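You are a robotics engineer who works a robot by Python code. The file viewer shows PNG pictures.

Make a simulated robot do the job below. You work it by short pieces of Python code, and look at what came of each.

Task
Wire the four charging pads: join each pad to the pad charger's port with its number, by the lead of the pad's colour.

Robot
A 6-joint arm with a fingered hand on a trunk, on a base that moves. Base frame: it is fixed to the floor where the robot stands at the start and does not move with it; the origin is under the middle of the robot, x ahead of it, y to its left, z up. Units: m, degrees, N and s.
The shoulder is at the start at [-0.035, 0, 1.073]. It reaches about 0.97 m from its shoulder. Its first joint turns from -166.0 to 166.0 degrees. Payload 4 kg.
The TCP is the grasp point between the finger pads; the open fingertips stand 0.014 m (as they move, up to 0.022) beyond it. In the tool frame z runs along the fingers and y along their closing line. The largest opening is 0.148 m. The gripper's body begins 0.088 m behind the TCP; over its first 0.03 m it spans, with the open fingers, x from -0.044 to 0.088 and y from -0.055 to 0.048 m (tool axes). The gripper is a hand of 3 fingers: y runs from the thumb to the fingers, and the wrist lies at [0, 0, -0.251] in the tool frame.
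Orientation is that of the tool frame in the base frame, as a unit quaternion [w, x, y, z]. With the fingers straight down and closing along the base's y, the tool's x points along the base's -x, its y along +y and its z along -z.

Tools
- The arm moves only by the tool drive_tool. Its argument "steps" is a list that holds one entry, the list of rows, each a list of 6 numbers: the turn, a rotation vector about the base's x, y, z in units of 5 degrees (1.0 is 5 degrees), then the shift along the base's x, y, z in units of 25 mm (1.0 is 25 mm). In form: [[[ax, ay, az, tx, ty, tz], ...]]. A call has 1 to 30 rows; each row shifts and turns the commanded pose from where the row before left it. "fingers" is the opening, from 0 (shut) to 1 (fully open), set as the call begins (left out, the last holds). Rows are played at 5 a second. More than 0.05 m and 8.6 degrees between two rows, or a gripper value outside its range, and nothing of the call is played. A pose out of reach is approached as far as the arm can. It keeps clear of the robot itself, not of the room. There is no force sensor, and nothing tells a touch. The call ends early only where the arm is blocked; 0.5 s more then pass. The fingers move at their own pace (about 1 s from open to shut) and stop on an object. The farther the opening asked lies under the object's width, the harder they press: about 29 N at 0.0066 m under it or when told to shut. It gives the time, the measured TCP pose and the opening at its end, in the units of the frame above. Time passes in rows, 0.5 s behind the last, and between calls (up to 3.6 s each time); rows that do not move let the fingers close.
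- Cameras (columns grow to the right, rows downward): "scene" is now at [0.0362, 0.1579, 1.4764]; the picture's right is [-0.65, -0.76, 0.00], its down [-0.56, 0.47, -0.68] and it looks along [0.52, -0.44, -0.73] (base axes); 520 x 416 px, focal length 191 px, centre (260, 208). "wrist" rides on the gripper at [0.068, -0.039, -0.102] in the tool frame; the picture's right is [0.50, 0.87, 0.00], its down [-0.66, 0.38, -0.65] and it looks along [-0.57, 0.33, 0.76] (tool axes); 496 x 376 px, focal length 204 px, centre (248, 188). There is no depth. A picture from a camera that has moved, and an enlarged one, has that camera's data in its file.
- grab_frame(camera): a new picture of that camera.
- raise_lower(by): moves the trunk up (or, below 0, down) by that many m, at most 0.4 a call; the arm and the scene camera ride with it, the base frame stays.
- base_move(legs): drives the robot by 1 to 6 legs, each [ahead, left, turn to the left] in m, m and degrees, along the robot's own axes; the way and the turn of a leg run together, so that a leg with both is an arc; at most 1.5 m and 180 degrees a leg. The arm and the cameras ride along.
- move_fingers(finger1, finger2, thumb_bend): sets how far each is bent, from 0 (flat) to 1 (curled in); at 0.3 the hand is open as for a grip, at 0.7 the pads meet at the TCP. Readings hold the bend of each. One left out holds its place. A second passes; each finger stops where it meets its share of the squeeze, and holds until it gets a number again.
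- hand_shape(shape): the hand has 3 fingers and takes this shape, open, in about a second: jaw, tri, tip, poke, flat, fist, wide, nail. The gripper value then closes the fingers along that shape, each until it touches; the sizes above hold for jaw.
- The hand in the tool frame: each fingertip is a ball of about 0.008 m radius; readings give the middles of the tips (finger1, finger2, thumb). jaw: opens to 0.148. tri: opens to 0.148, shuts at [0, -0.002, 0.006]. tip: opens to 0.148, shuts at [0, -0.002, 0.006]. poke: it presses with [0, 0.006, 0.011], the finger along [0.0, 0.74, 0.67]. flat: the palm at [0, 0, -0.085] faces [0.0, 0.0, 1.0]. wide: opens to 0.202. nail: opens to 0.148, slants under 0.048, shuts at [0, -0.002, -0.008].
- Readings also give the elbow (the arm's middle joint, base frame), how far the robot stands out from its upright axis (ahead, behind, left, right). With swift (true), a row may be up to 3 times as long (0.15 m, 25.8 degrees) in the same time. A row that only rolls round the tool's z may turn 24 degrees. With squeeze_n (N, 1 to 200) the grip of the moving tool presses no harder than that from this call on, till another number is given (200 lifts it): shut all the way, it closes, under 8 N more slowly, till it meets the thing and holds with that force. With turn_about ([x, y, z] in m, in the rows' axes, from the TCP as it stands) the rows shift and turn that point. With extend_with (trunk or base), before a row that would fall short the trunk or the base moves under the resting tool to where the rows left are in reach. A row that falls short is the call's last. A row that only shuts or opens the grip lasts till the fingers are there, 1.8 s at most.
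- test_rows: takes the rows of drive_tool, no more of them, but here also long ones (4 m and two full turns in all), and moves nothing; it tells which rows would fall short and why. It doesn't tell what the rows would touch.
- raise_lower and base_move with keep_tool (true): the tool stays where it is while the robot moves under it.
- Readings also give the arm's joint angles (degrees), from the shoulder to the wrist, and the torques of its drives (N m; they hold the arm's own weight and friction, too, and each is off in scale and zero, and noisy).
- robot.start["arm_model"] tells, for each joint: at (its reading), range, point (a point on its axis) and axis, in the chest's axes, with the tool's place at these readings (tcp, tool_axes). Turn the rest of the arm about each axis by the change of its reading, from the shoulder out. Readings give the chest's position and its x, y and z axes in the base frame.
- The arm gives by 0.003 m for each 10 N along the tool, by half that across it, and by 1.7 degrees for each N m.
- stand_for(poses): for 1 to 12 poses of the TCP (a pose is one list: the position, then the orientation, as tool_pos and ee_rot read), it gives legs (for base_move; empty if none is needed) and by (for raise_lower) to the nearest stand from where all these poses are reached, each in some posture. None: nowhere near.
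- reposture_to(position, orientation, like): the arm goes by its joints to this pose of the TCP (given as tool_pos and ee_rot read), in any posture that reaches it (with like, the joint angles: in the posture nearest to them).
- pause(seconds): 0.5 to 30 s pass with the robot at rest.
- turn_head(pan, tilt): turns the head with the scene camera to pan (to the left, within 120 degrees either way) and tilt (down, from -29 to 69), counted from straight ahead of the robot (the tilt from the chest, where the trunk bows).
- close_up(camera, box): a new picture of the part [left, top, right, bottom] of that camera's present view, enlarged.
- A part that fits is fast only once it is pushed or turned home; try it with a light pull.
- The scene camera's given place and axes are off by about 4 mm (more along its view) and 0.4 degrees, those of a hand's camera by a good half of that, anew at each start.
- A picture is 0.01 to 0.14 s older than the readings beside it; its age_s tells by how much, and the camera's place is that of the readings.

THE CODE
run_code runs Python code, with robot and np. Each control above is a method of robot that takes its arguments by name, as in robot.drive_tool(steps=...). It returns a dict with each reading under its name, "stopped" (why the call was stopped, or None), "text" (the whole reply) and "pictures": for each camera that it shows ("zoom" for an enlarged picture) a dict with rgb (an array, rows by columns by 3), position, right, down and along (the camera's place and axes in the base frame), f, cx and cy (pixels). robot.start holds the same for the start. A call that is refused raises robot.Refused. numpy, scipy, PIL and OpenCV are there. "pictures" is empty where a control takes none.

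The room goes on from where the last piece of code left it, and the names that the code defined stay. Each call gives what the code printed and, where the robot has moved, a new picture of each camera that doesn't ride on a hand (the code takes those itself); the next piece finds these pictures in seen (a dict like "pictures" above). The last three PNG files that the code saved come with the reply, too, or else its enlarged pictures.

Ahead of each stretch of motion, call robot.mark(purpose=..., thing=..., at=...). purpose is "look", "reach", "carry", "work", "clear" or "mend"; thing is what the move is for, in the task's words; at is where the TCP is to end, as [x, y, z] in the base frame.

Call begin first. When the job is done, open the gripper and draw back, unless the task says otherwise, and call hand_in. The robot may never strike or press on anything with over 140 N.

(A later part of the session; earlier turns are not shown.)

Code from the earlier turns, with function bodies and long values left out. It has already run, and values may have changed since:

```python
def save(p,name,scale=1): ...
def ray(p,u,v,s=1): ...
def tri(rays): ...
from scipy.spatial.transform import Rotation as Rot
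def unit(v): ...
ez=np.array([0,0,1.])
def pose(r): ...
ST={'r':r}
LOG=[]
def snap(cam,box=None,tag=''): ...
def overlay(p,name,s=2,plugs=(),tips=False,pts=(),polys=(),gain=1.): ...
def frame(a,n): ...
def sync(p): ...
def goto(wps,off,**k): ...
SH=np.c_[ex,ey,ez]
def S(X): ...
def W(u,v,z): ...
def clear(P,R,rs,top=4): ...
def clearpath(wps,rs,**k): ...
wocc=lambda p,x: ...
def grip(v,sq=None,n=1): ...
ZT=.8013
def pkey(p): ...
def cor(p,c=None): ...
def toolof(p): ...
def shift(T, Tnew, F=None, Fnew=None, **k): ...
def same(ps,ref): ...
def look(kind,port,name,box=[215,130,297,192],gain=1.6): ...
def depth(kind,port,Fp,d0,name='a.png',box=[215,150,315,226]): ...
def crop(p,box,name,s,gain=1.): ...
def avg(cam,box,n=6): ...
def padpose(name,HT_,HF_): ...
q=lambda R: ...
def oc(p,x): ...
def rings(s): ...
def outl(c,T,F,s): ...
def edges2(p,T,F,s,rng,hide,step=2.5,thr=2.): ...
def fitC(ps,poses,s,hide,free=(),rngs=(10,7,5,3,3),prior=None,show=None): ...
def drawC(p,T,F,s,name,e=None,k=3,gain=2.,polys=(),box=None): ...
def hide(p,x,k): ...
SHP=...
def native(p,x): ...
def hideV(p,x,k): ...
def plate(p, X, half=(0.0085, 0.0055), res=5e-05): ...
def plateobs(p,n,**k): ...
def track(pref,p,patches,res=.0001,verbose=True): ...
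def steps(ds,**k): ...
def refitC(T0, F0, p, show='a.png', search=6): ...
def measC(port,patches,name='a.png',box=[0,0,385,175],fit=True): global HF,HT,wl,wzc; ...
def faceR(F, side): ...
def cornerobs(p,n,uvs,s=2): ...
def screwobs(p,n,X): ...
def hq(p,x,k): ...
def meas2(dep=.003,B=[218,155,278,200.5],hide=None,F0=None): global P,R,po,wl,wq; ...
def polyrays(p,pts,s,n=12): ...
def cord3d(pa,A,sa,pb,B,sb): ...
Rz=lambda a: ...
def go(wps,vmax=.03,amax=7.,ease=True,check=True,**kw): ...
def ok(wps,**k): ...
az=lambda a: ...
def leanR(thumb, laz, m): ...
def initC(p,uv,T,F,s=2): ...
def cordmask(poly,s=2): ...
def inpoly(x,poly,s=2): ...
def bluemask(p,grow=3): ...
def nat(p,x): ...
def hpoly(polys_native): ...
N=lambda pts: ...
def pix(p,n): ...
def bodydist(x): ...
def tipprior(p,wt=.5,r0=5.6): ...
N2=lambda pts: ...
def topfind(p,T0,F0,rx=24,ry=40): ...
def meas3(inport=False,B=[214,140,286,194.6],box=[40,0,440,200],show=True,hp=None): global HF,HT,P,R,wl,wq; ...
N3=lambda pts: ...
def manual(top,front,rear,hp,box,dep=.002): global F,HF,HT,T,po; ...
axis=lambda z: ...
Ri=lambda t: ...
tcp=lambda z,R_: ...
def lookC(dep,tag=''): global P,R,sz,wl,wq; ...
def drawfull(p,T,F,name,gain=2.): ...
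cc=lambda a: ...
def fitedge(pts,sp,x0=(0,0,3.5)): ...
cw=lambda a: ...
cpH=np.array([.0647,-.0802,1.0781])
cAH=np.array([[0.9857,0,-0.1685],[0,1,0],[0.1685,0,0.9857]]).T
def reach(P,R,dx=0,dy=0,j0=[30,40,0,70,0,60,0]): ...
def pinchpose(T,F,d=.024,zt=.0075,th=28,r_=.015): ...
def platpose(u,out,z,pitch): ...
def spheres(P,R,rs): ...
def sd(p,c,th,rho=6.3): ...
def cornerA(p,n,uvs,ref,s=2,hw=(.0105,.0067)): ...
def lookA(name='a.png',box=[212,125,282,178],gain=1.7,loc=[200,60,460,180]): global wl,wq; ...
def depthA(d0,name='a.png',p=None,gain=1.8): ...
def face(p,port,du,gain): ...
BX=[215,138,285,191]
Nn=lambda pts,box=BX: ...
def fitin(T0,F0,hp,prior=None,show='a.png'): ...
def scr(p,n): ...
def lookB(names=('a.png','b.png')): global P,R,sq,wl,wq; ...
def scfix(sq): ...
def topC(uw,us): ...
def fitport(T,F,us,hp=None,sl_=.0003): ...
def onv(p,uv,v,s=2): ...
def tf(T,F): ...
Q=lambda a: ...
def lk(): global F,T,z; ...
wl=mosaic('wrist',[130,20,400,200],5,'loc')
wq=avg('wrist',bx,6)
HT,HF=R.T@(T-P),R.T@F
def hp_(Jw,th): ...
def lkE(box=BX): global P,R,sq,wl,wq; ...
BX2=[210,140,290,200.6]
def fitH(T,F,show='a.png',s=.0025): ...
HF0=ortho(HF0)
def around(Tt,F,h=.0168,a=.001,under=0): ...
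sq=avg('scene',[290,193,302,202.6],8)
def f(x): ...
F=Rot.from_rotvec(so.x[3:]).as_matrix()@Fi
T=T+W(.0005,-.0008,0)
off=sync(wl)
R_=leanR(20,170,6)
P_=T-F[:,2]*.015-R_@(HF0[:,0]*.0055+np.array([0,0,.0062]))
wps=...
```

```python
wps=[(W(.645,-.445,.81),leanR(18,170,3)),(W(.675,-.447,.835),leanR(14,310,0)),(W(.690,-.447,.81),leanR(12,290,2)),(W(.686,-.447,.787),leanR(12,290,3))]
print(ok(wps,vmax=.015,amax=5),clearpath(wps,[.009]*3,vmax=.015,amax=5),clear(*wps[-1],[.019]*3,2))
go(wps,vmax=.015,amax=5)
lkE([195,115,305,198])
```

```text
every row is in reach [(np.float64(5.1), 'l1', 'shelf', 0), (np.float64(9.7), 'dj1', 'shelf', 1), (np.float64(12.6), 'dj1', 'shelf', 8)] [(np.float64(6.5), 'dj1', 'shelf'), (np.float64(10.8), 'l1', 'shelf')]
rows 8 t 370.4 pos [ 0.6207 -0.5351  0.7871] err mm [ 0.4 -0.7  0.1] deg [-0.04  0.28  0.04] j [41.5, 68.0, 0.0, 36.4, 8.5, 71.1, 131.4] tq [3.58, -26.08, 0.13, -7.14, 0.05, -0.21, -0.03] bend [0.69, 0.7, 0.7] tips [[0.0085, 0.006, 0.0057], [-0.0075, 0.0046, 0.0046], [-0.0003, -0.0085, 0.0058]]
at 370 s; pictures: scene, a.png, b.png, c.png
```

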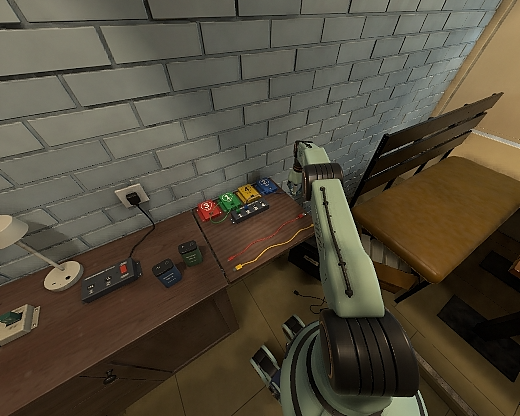

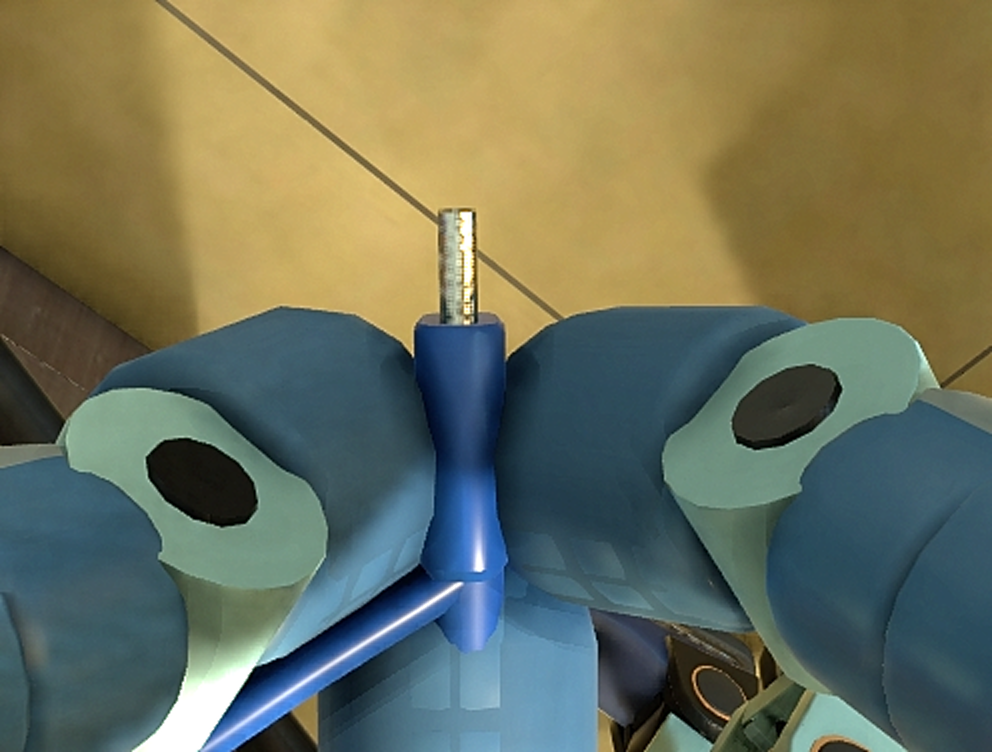

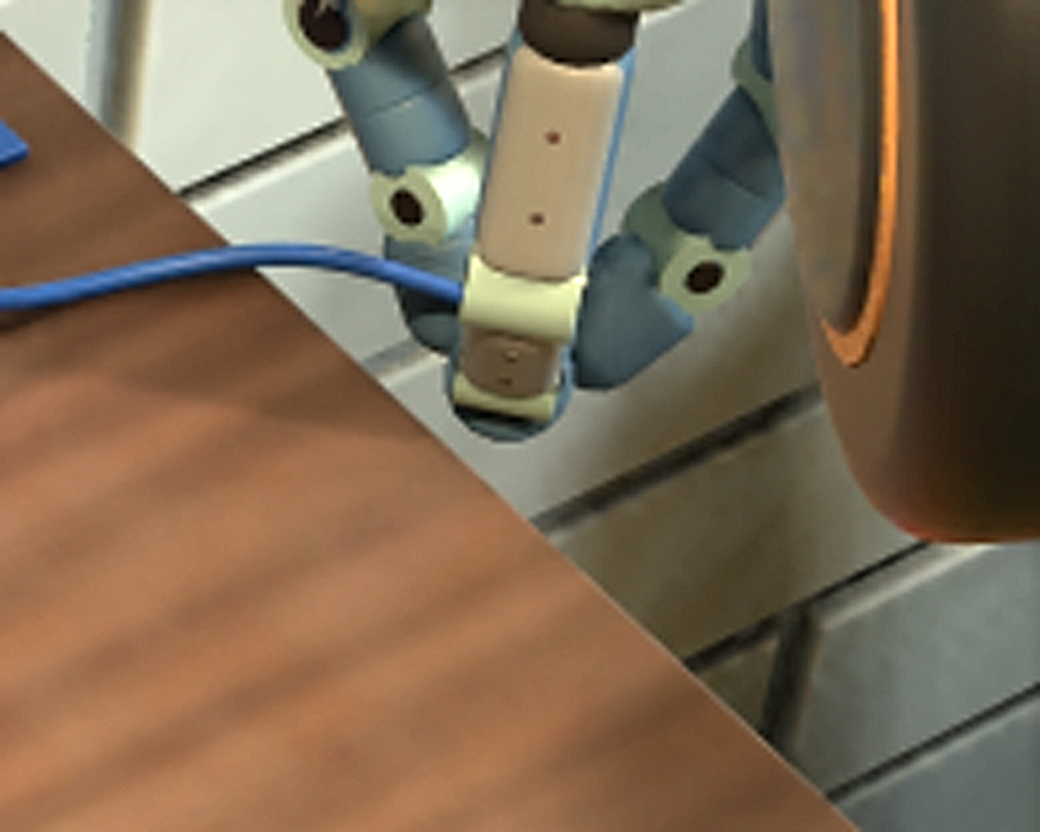

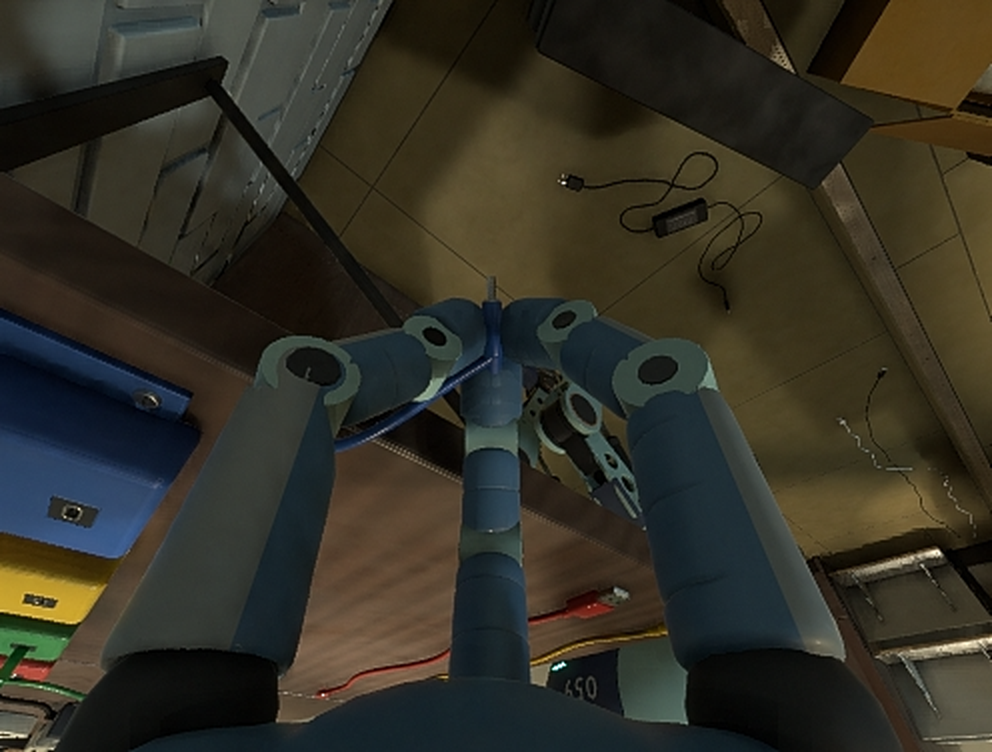

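```python
grip(.15,6,5)
lkE([195,115,305,198])
```

```text
None t 372.2 pos [0.6208, -0.5352, 0.7872] width 0.0219 bend [0.64, 0.64, 0.64] tips [[0.0171, 0.009, 0.0058], [-0.0169, 0.0087, 0.0052], [0.0007, -0.0195, 0.0057]] tq [3.83, -25.65, 0.33, -7.15, 0.02, -0.09, -0.01]
at 373 s; pictures: scene, a.png, b.png, c.png
```

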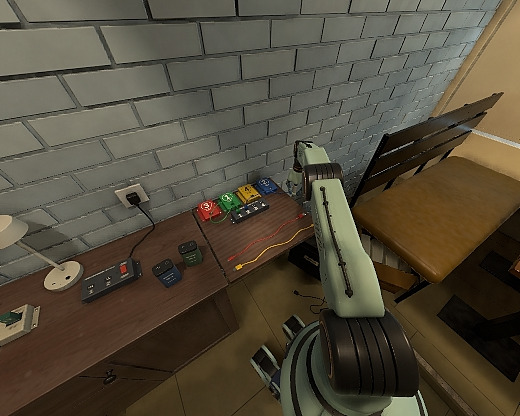

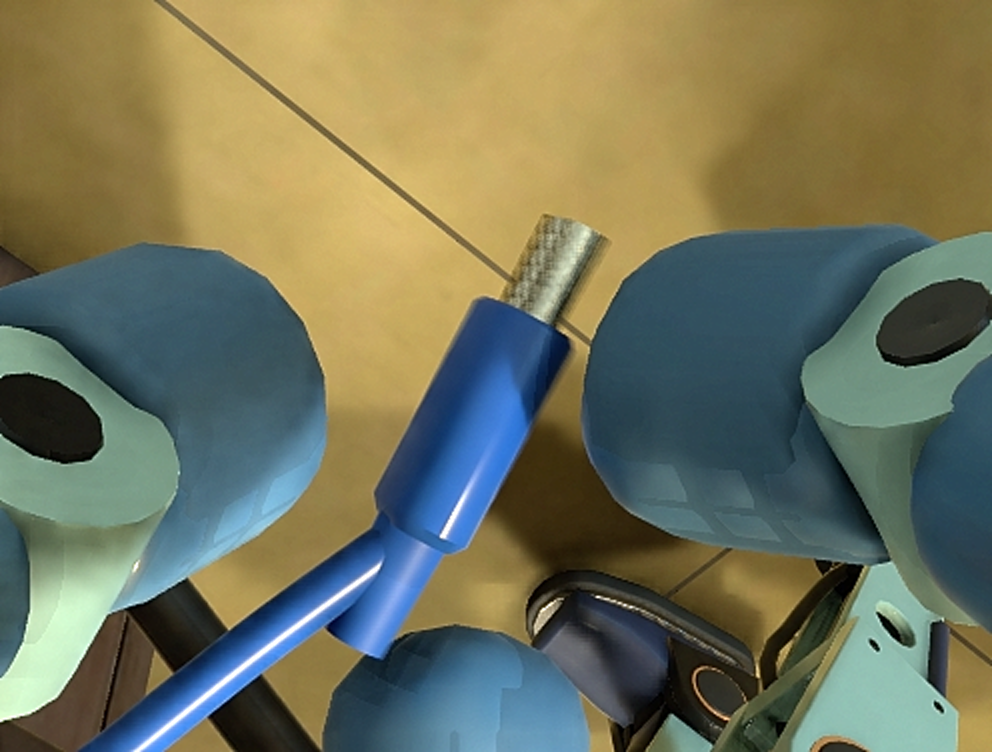

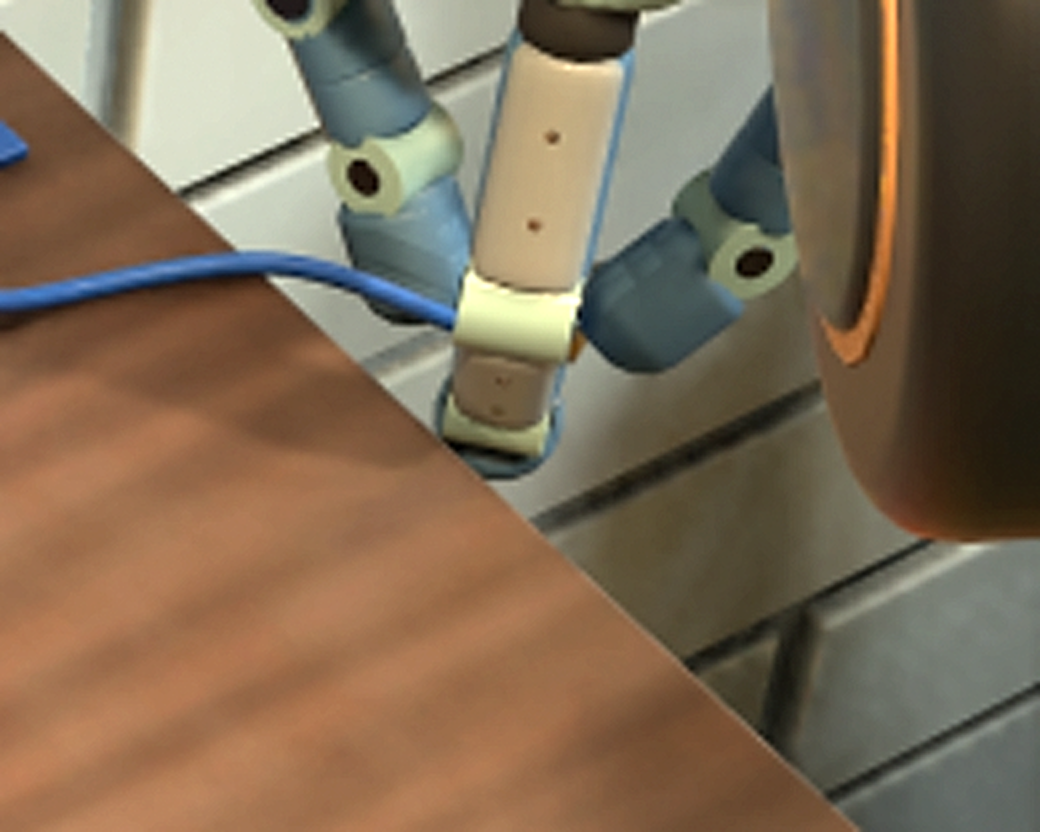

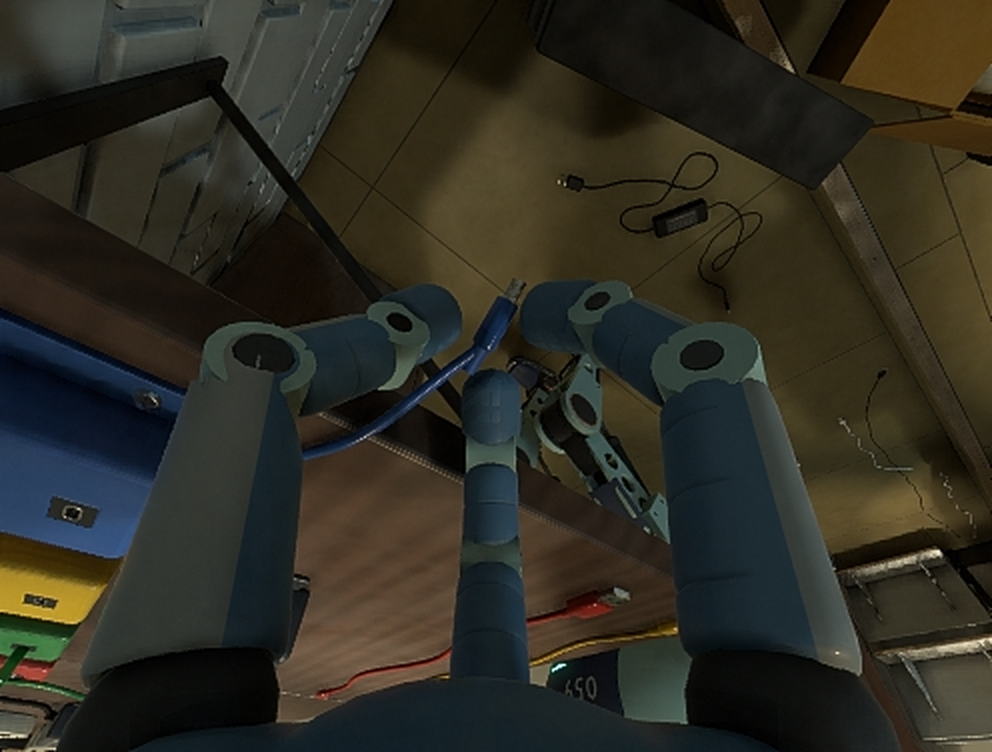

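```python
lkE([195,125,305,208])
```

```text
at 375 s; pictures: a.png, b.png, c.png
```

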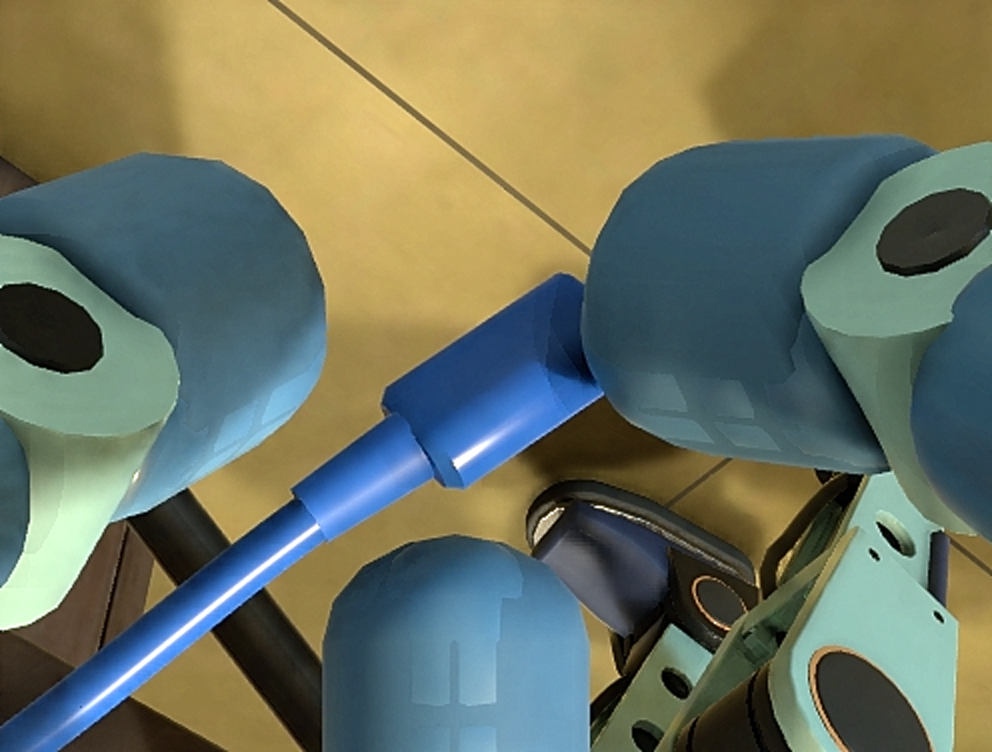

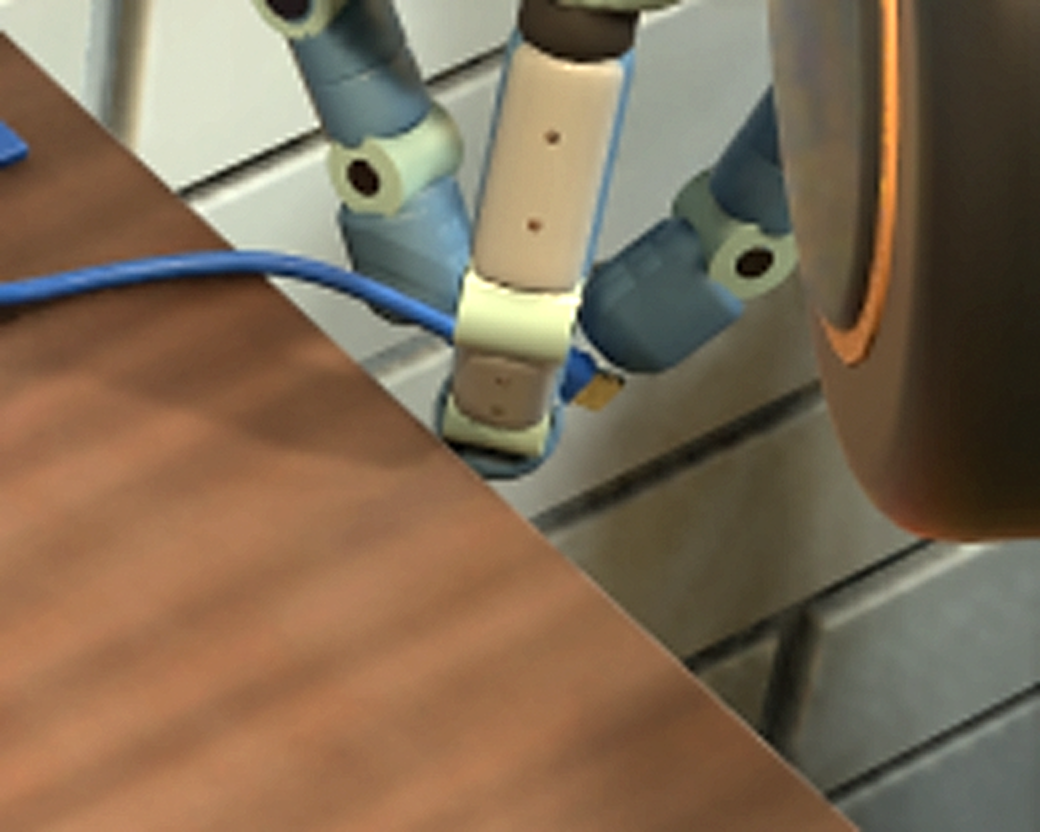

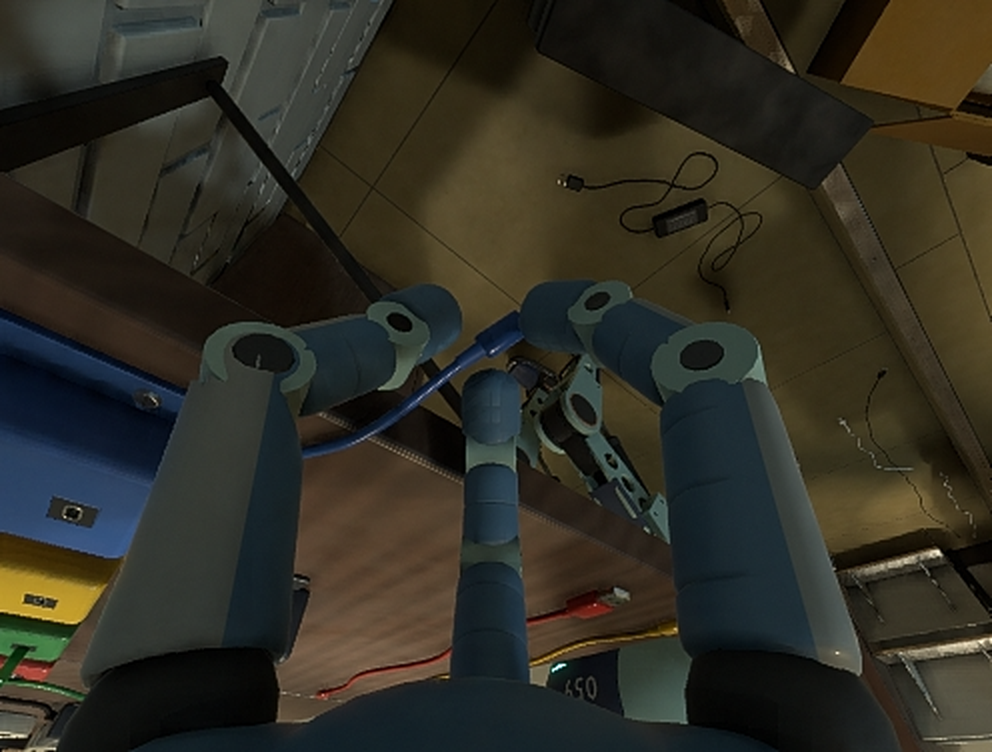

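```python
ST['r']=robot.pause(seconds=3)
lkE([195,125,305,208])
```

```text
at 378 s; pictures: scene, a.png, b.png, c.png
```

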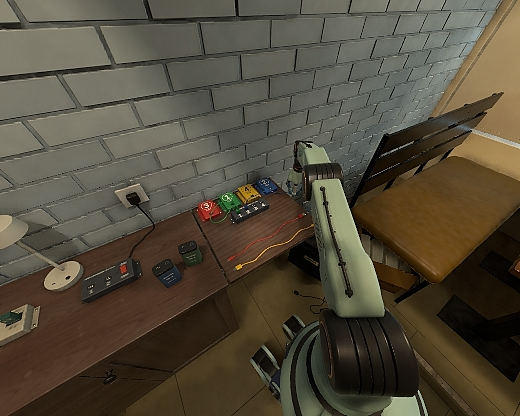

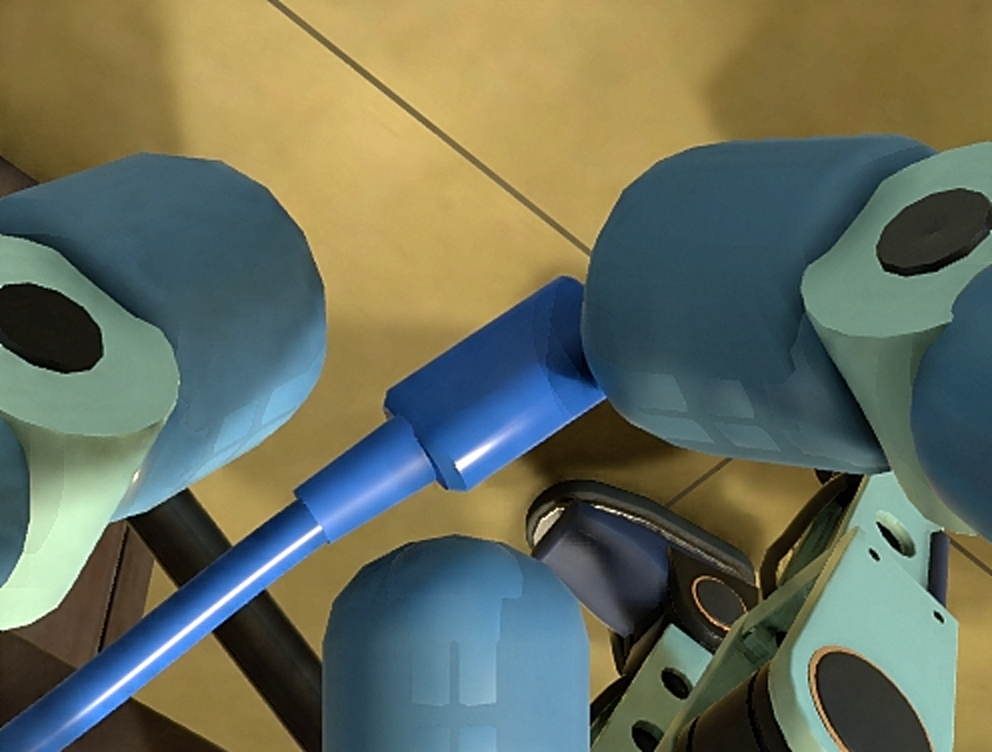

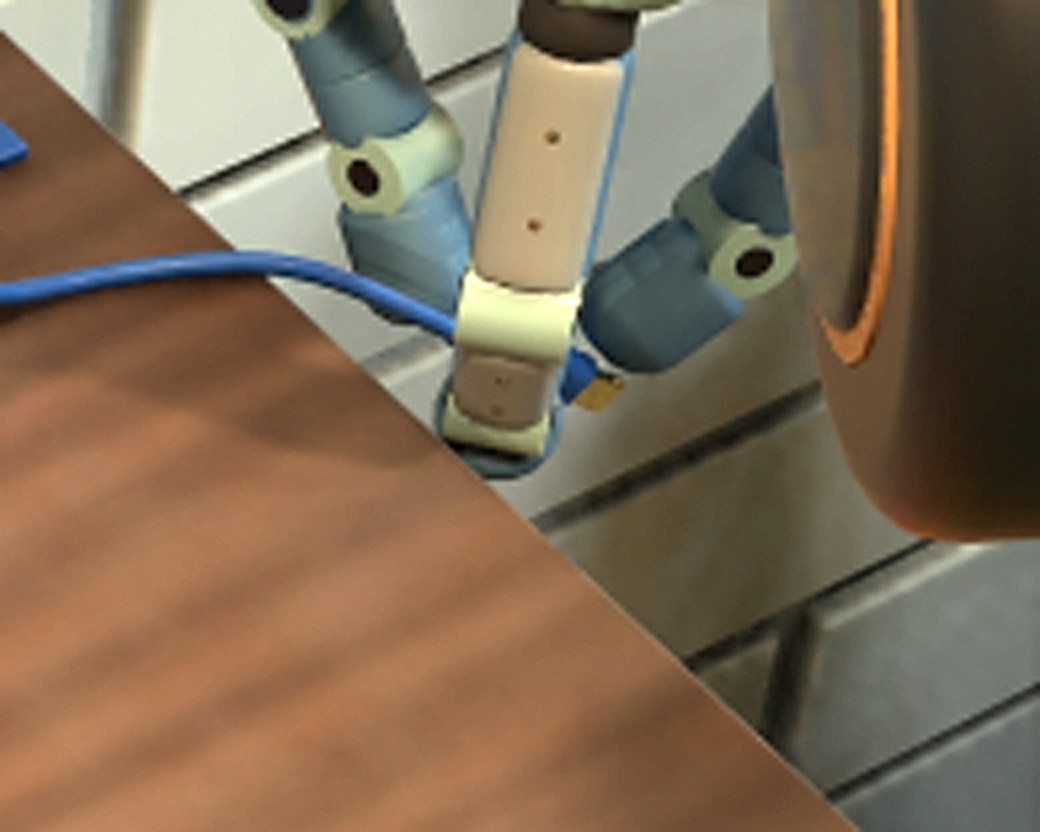

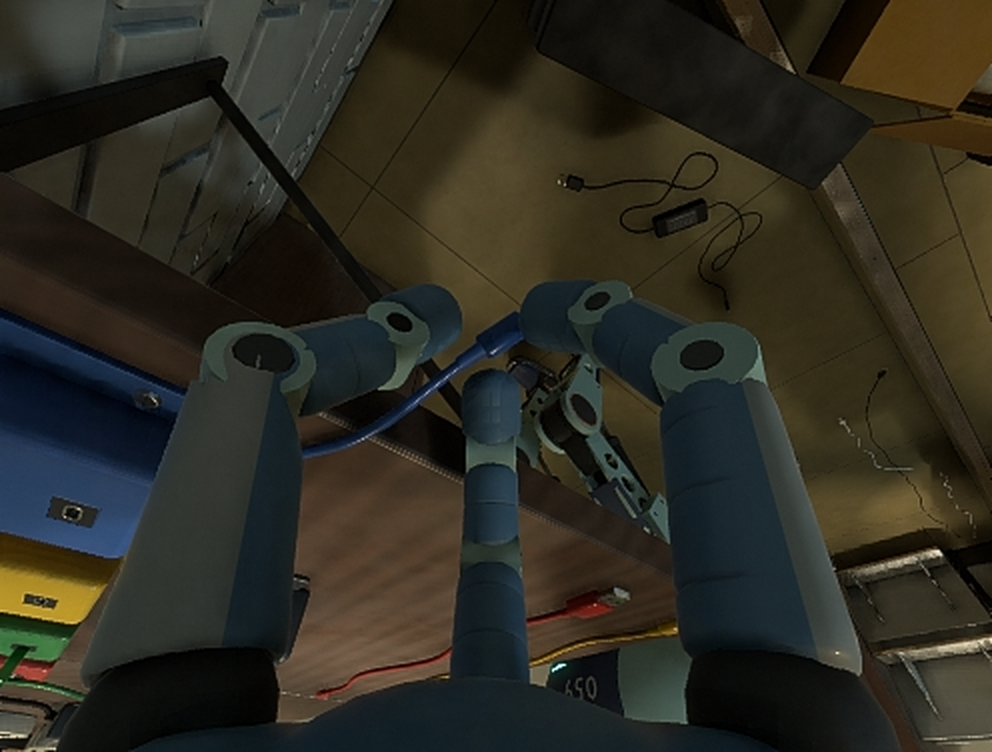

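```python
bx=[195,125,305,208]
Xb,e=tri([ray(cor(wq),312,517,2),ray(cor(sq),470,335,2)]);print(S(Xb),e)
Xj=Xb
hp=[Nn([(575,270),(600,190),(700,130),(992,130),(992,500),(700,470),(612,410),(580,350)],bx),Nn([(200,600),(285,480),(345,560),(250,650)],bx)]
o_,d_=ray(cor(sq),604,397,2)
pr=lambda i,T,F:np.tile(np.cross(T-o_,d_)/.002,3)
for sl0 in (25,40):
 for yw in (-60,-20,20,60):
  a=az(248)*np.cos(np.radians(sl0))-ez*np.sin(np.radians(sl0));F0=Rot.from_rotvec(a*np.radians(yw)).as_matrix()@frame(a,az(338))
  T0=initC(wq,(312,517),Xb+a*.0327,F0)
  try:(po,),_=fitC([wq],[(T0,F0)],SHP,hpoly(hp),rngs=(18,12,8,5,3),prior=pr)
  except Exception as e_: print(e_);continue
  T,F=po;print(sl0,yw,(SH.T@F).round(2).tolist(),'joint',S(T-F[:,2]*.0239))
drawC(wq,T,F,SHP,'a.png');drawC(sq,T,F,SHP,'b.png',k=6)
```

```text
[ 0.6883 -0.4374  0.7847] [0.0010980374956567264, 0.0010980374956565887]
med res 0.14 n 183 {}
25 -60 [[-0.83, 0.41, -0.39], [0.53, 0.31, -0.79], [-0.2, -0.86, -0.47]] joint [ 0.6853 -0.4434  0.78  ]
med res 0.11 n 186 {}
25 -20 [[0.28, 0.88, -0.38], [0.38, -0.47, -0.8], [-0.88, 0.08, -0.47]] joint [ 0.6856 -0.4437  0.7805]
med res 0.12 n 186 {}
25 20 [[0.28, 0.88, -0.38], [0.38, -0.47, -0.8], [-0.88, 0.08, -0.47]] joint [ 0.6856 -0.4437  0.7805]
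med res 0.63 n 170 {}
25 60 [[0.8, 0.43, -0.42], [-0.05, -0.64, -0.76], [-0.6, 0.63, -0.49]] joint [ 0.6776 -0.4336  0.7647]
med res 0.59 n 160 {}
40 -60 [[-0.44, 0.84, -0.32], [0.6, 0.01, -0.8], [-0.66, -0.55, -0.51]] joint [ 0.6853 -0.4427  0.7789]
med res 0.57 n 164 {}
40 -20 [[-0.26, 0.91, -0.32], [0.6, -0.11, -0.79], [-0.76, -0.4, -0.52]] joint [ 0.685  -0.4423  0.7783]
med res 0.73 n 168 {}
40 20 [[-0.06, 0.94, -0.34], [0.55, -0.25, -0.8], [-0.84, -0.23, -0.5]] joint [ 0.6855 -0.4432  0.7796]
med res 0.17 n 186 {}
40 60 [[0.83, -0.4, -0.39], [-0.53, -0.32, -0.79], [0.19, 0.86, -0.47]] joint [ 0.6852 -0.4433  0.7799]
at 378 s; pictures: a.png, b.png
```

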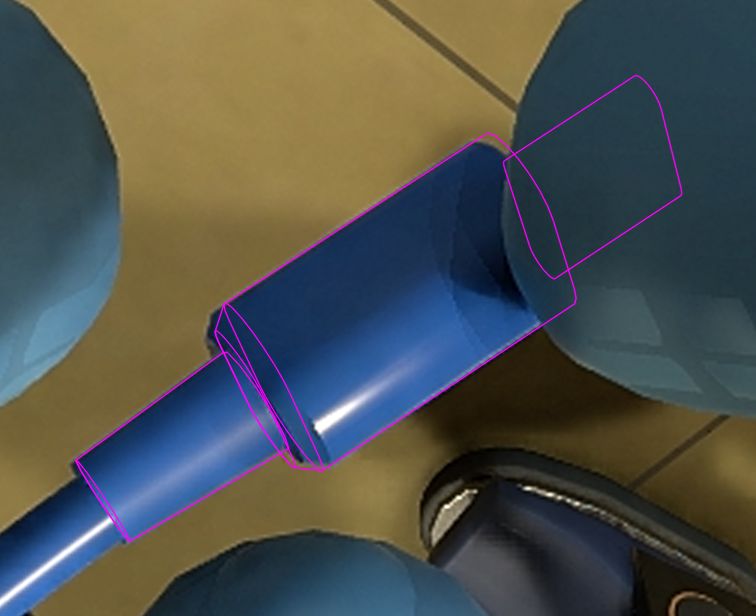

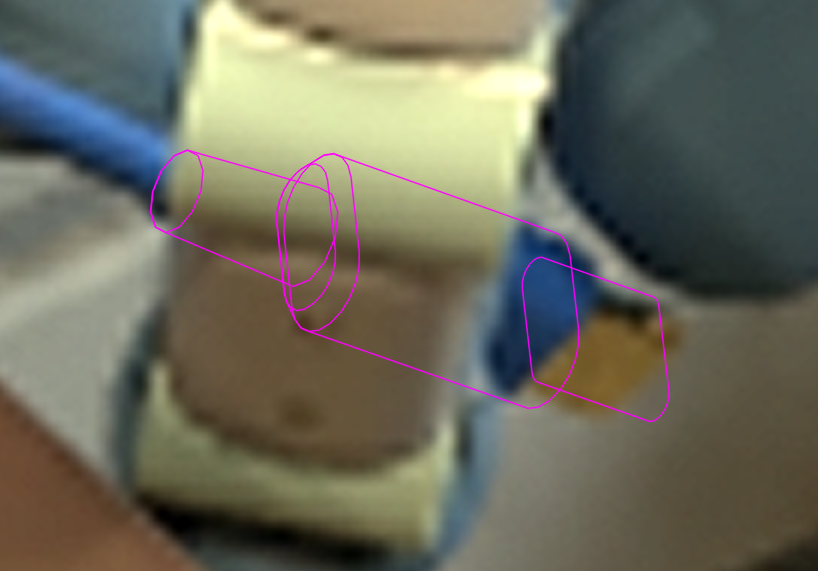

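```python
wps=[(W(.686,-.450,.812),leanR(12,290,2)),(W(.684,-.452,.824),leanR(50,290,0)),(W(.682,-.452,.824),leanR(125,290,0))]
print(ok(wps,vmax=.012,amax=8),clearpath(wps,[.019]*3,vmax=.012,amax=8))
go(wps,vmax=.012,amax=8)
lkE([195,105,305,188])
```

```text
every row is in reach [(np.float64(6.5), 'dj1', 'shelf', 0), (np.float64(9.1), 'dj1', 'shelf', 1), (np.float64(17.7), 'cap1', 'shelf', 2)]
rows 17 t 381.5 pos [ 0.6168 -0.5394  0.8234] err mm [ 1.1 -0.6 -0.6] deg [-0.25  0.06 -0.05] j [41.7, 60.8, 0.0, 45.3, 6.9, 66.6, 18.6] tq [3.43, -25.07, 0.24, -7.13, 0.09, -0.14, -0.05] bend [0.64, 0.64, 0.64] tips [[0.0171, 0.009, 0.0058], [-0.0169, 0.0087, 0.0052], [0.0007, -0.0195, 0.0057]]
at 381 s; pictures: scene, a.png, b.png, c.png
```

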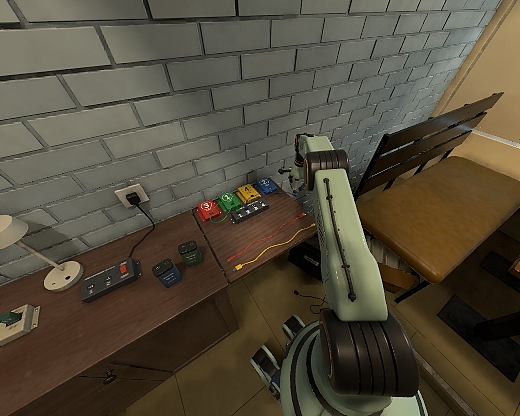

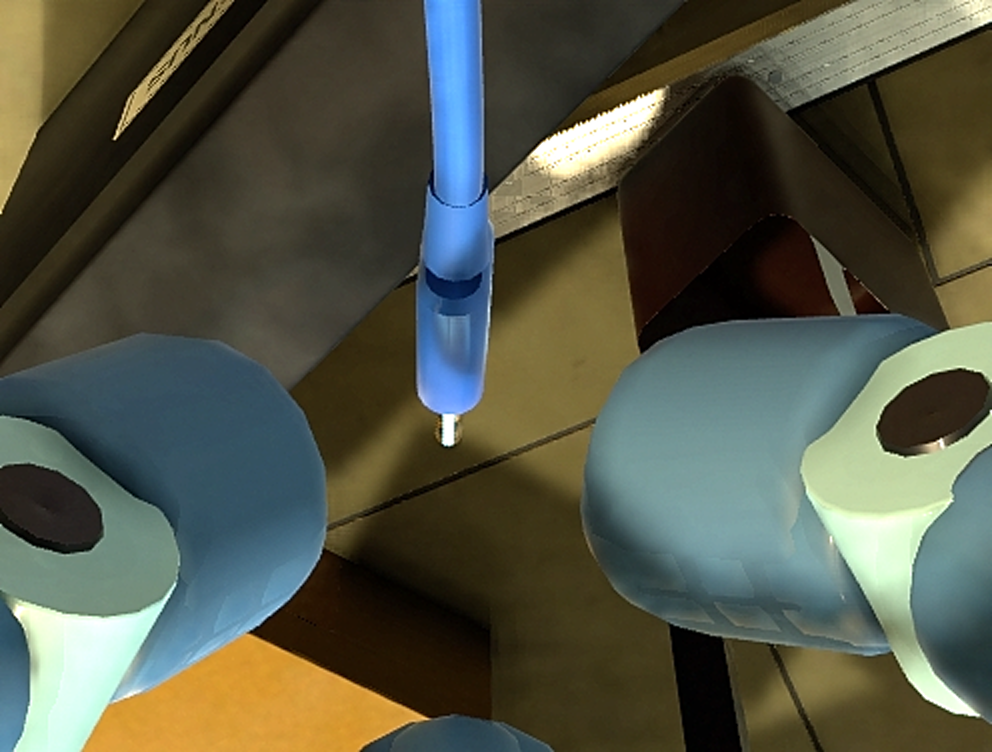

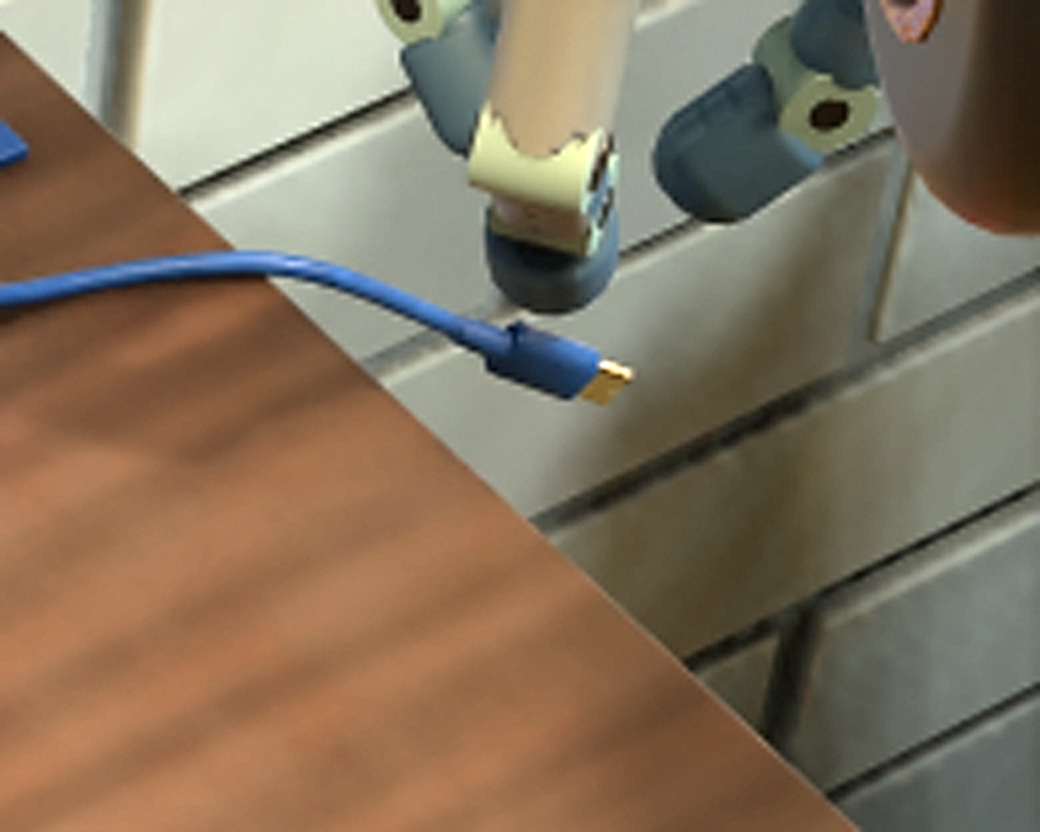

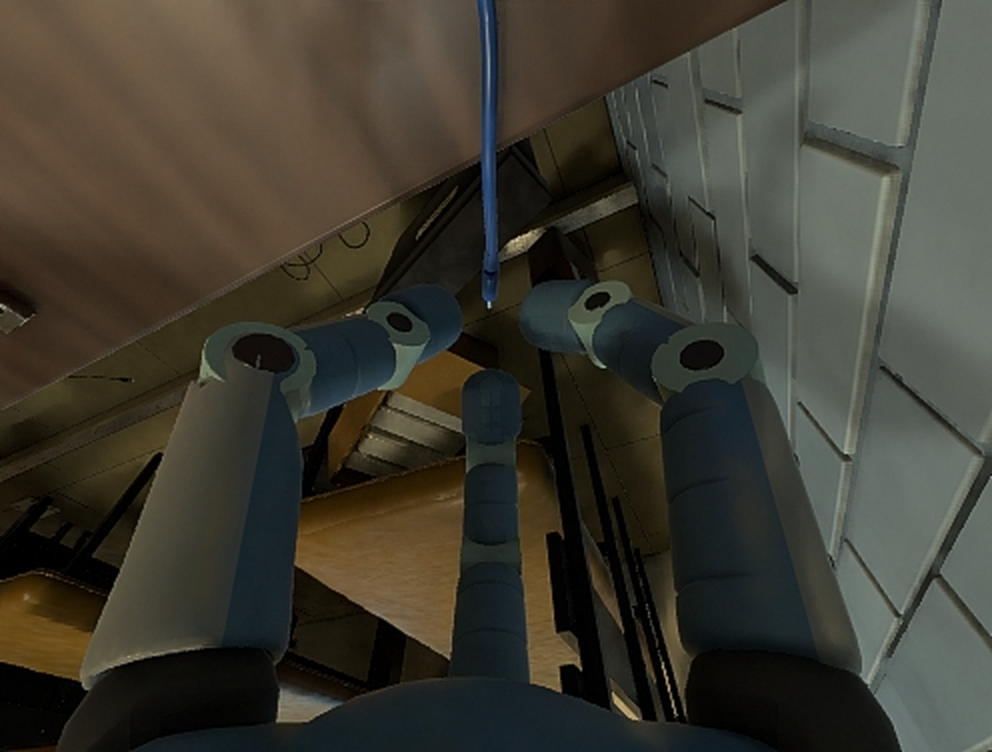

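```python
bx=[195,105,305,188]
Xa,e=tri([ray(cor(wq),457,187,2),ray(cor(sq),461,328,2)]);Xb,e2_=tri([ray(cor(wq),448,440,2),ray(cor(sq),632,368,2)]);print(S(Xa),e,S(Xb),e2_)
F0=frame(W(-.38,-.8,-.47),W(.88,-.47,.08));T0=W(.6856,-.4437,.7805)+F0[:,2]*.0239;T0=initC(wq,(457,187),T0,F0)
Jp=W(.6856,-.4437,.7805);Jp=Jp+unit(Jp-W(.686,-.447,.787)-leanR(12,290,3)@np.array([.068,-.039,-.102]))*.002
pr=lambda i,T,F:np.tile(np.r_[(T-F[:,2]*.0239-Jp)/.002,(F[:,2]-F0[:,2])/.03],3)
(po,),_=fitC([wq],[(T0,F0)],SHP,hpoly([Nn([(420,100),(495,100),(492,212),(422,212)],bx)]),rngs=(14,10,7,5,3),prior=pr,show=['a.png']);T,F=po
print((SH.T@F).round(3).tolist(),'joint',S(T-F[:,2]*.0239),S(Jp));drawC(sq,T,F,SHP,'b.png',k=6)
TC,FC=T.copy(),F.copy()
# reach for the leaning poses on the shelf edge
for uu in (.60,.62):
  for laz in (235,245,255):
    R_=leanR(laz-120,laz,55);P_=W(uu,-.399,ZT+.018)-R_@(HF0[:,0]*.0045+np.array([0,0,.0062]))
    print(uu,laz,reach(P_,R_),clear(P_,R_,[.009,.035,.009],3))
```

```text
[ 0.6877 -0.4357  0.787 ] [0.00028662174776047613, 0.00028662174776052253] [ 0.674  -0.4625  0.775 ] [0.0006173544052816294, 0.000617354405281838]
med res 0.13 n 151 {}
[[0.284, 0.871, -0.4], [0.383, -0.485, -0.786], [-0.879, 0.07, -0.472]] joint [ 0.6843 -0.4426  0.7816] [ 0.6848 -0.4427  0.779 ]
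Traceback (most recent call last):
  File "code351", line 14, in <module>
    print(uu,laz,reach(P_,R_),clear(P_,R_,[.009,.035,.009],3))
                 ~~~~~^^^^^^^
  File "code173", line 8, in reach
    j,e=ik(P,R,j0,cpH+[dx,dy,0],cAH);return j.round(0).tolist(),round(e,3)
        ~~^^^^^^^^^^^^^^^^^^^^^^^^^^
  File "code5", line 24, in ik
    lo=np.array(AM['range'])[idx,0];hi=np.array(AM['range'])[idx,1]
       ~~~~~~~~~~~~~~~~~~~~~^^^^^^^
IndexError: index 368 is out of bounds for axis 0 with size 7
at 381 s; pictures: a.png, b.png
```

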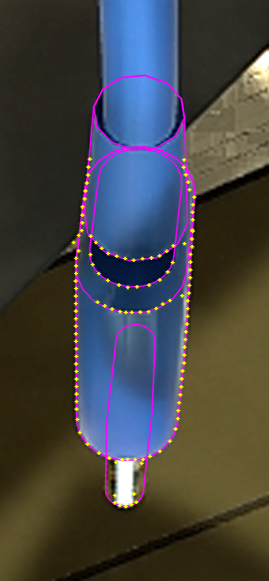

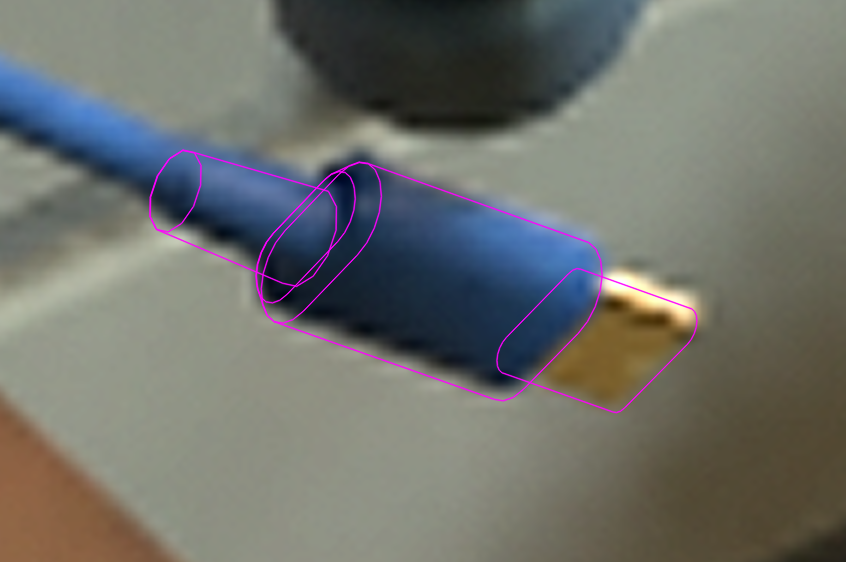

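```python
idx=[0,1,3,4,5,6]
print(HF0,HT,HF,BX,BX2)
print(reach(*pose(ST['r'])))
print(cpH,cAH)
```

```text
[[ 0.866  0.5    0.   ]
 [-0.5    0.866  0.   ]
 [ 0.     0.     1.   ]] [ 0.0124 -0.0061  0.0136] [[ 0.8191  0.4209  0.3897]
 [-0.3848  0.9071 -0.1707]
 [-0.4254 -0.0101  0.905 ]] [215, 138, 285, 191] [210, 140, 290, 200.6]
([42.0, 61.0, 0.0, 45.0, 7.0, 67.0, 19.0], np.float64(0.0))
[ 0.0647 -0.0802  1.0781] [[ 0.9857  0.      0.1685]
 [ 0.      1.      0.    ]
 [-0.1685  0.      0.9857]]
at 381 s; pictures: none, as the robot has not moved
```

```python
for i in range(2): snap('wrist');LOG.pop()
w0=snap('wrist');s0=snap('scene')
overlay(w0,'a.png',2,gain=1.6,tips=True)
s1=avg('scene',[200,140,340,252],4);overlay(s1,'b.png',2,gain=1.8)
save(s0,'c.png',2)
print(S(TC),SH.T@FC)
```

```text
[ 0.6748 -0.4614  0.7703] [[ 0.2844  0.8715 -0.3996]
 [ 0.3831 -0.4853 -0.7859]
 [-0.8788  0.0704 -0.4719]]
at 381 s; pictures: a.png, b.png, c.png
```

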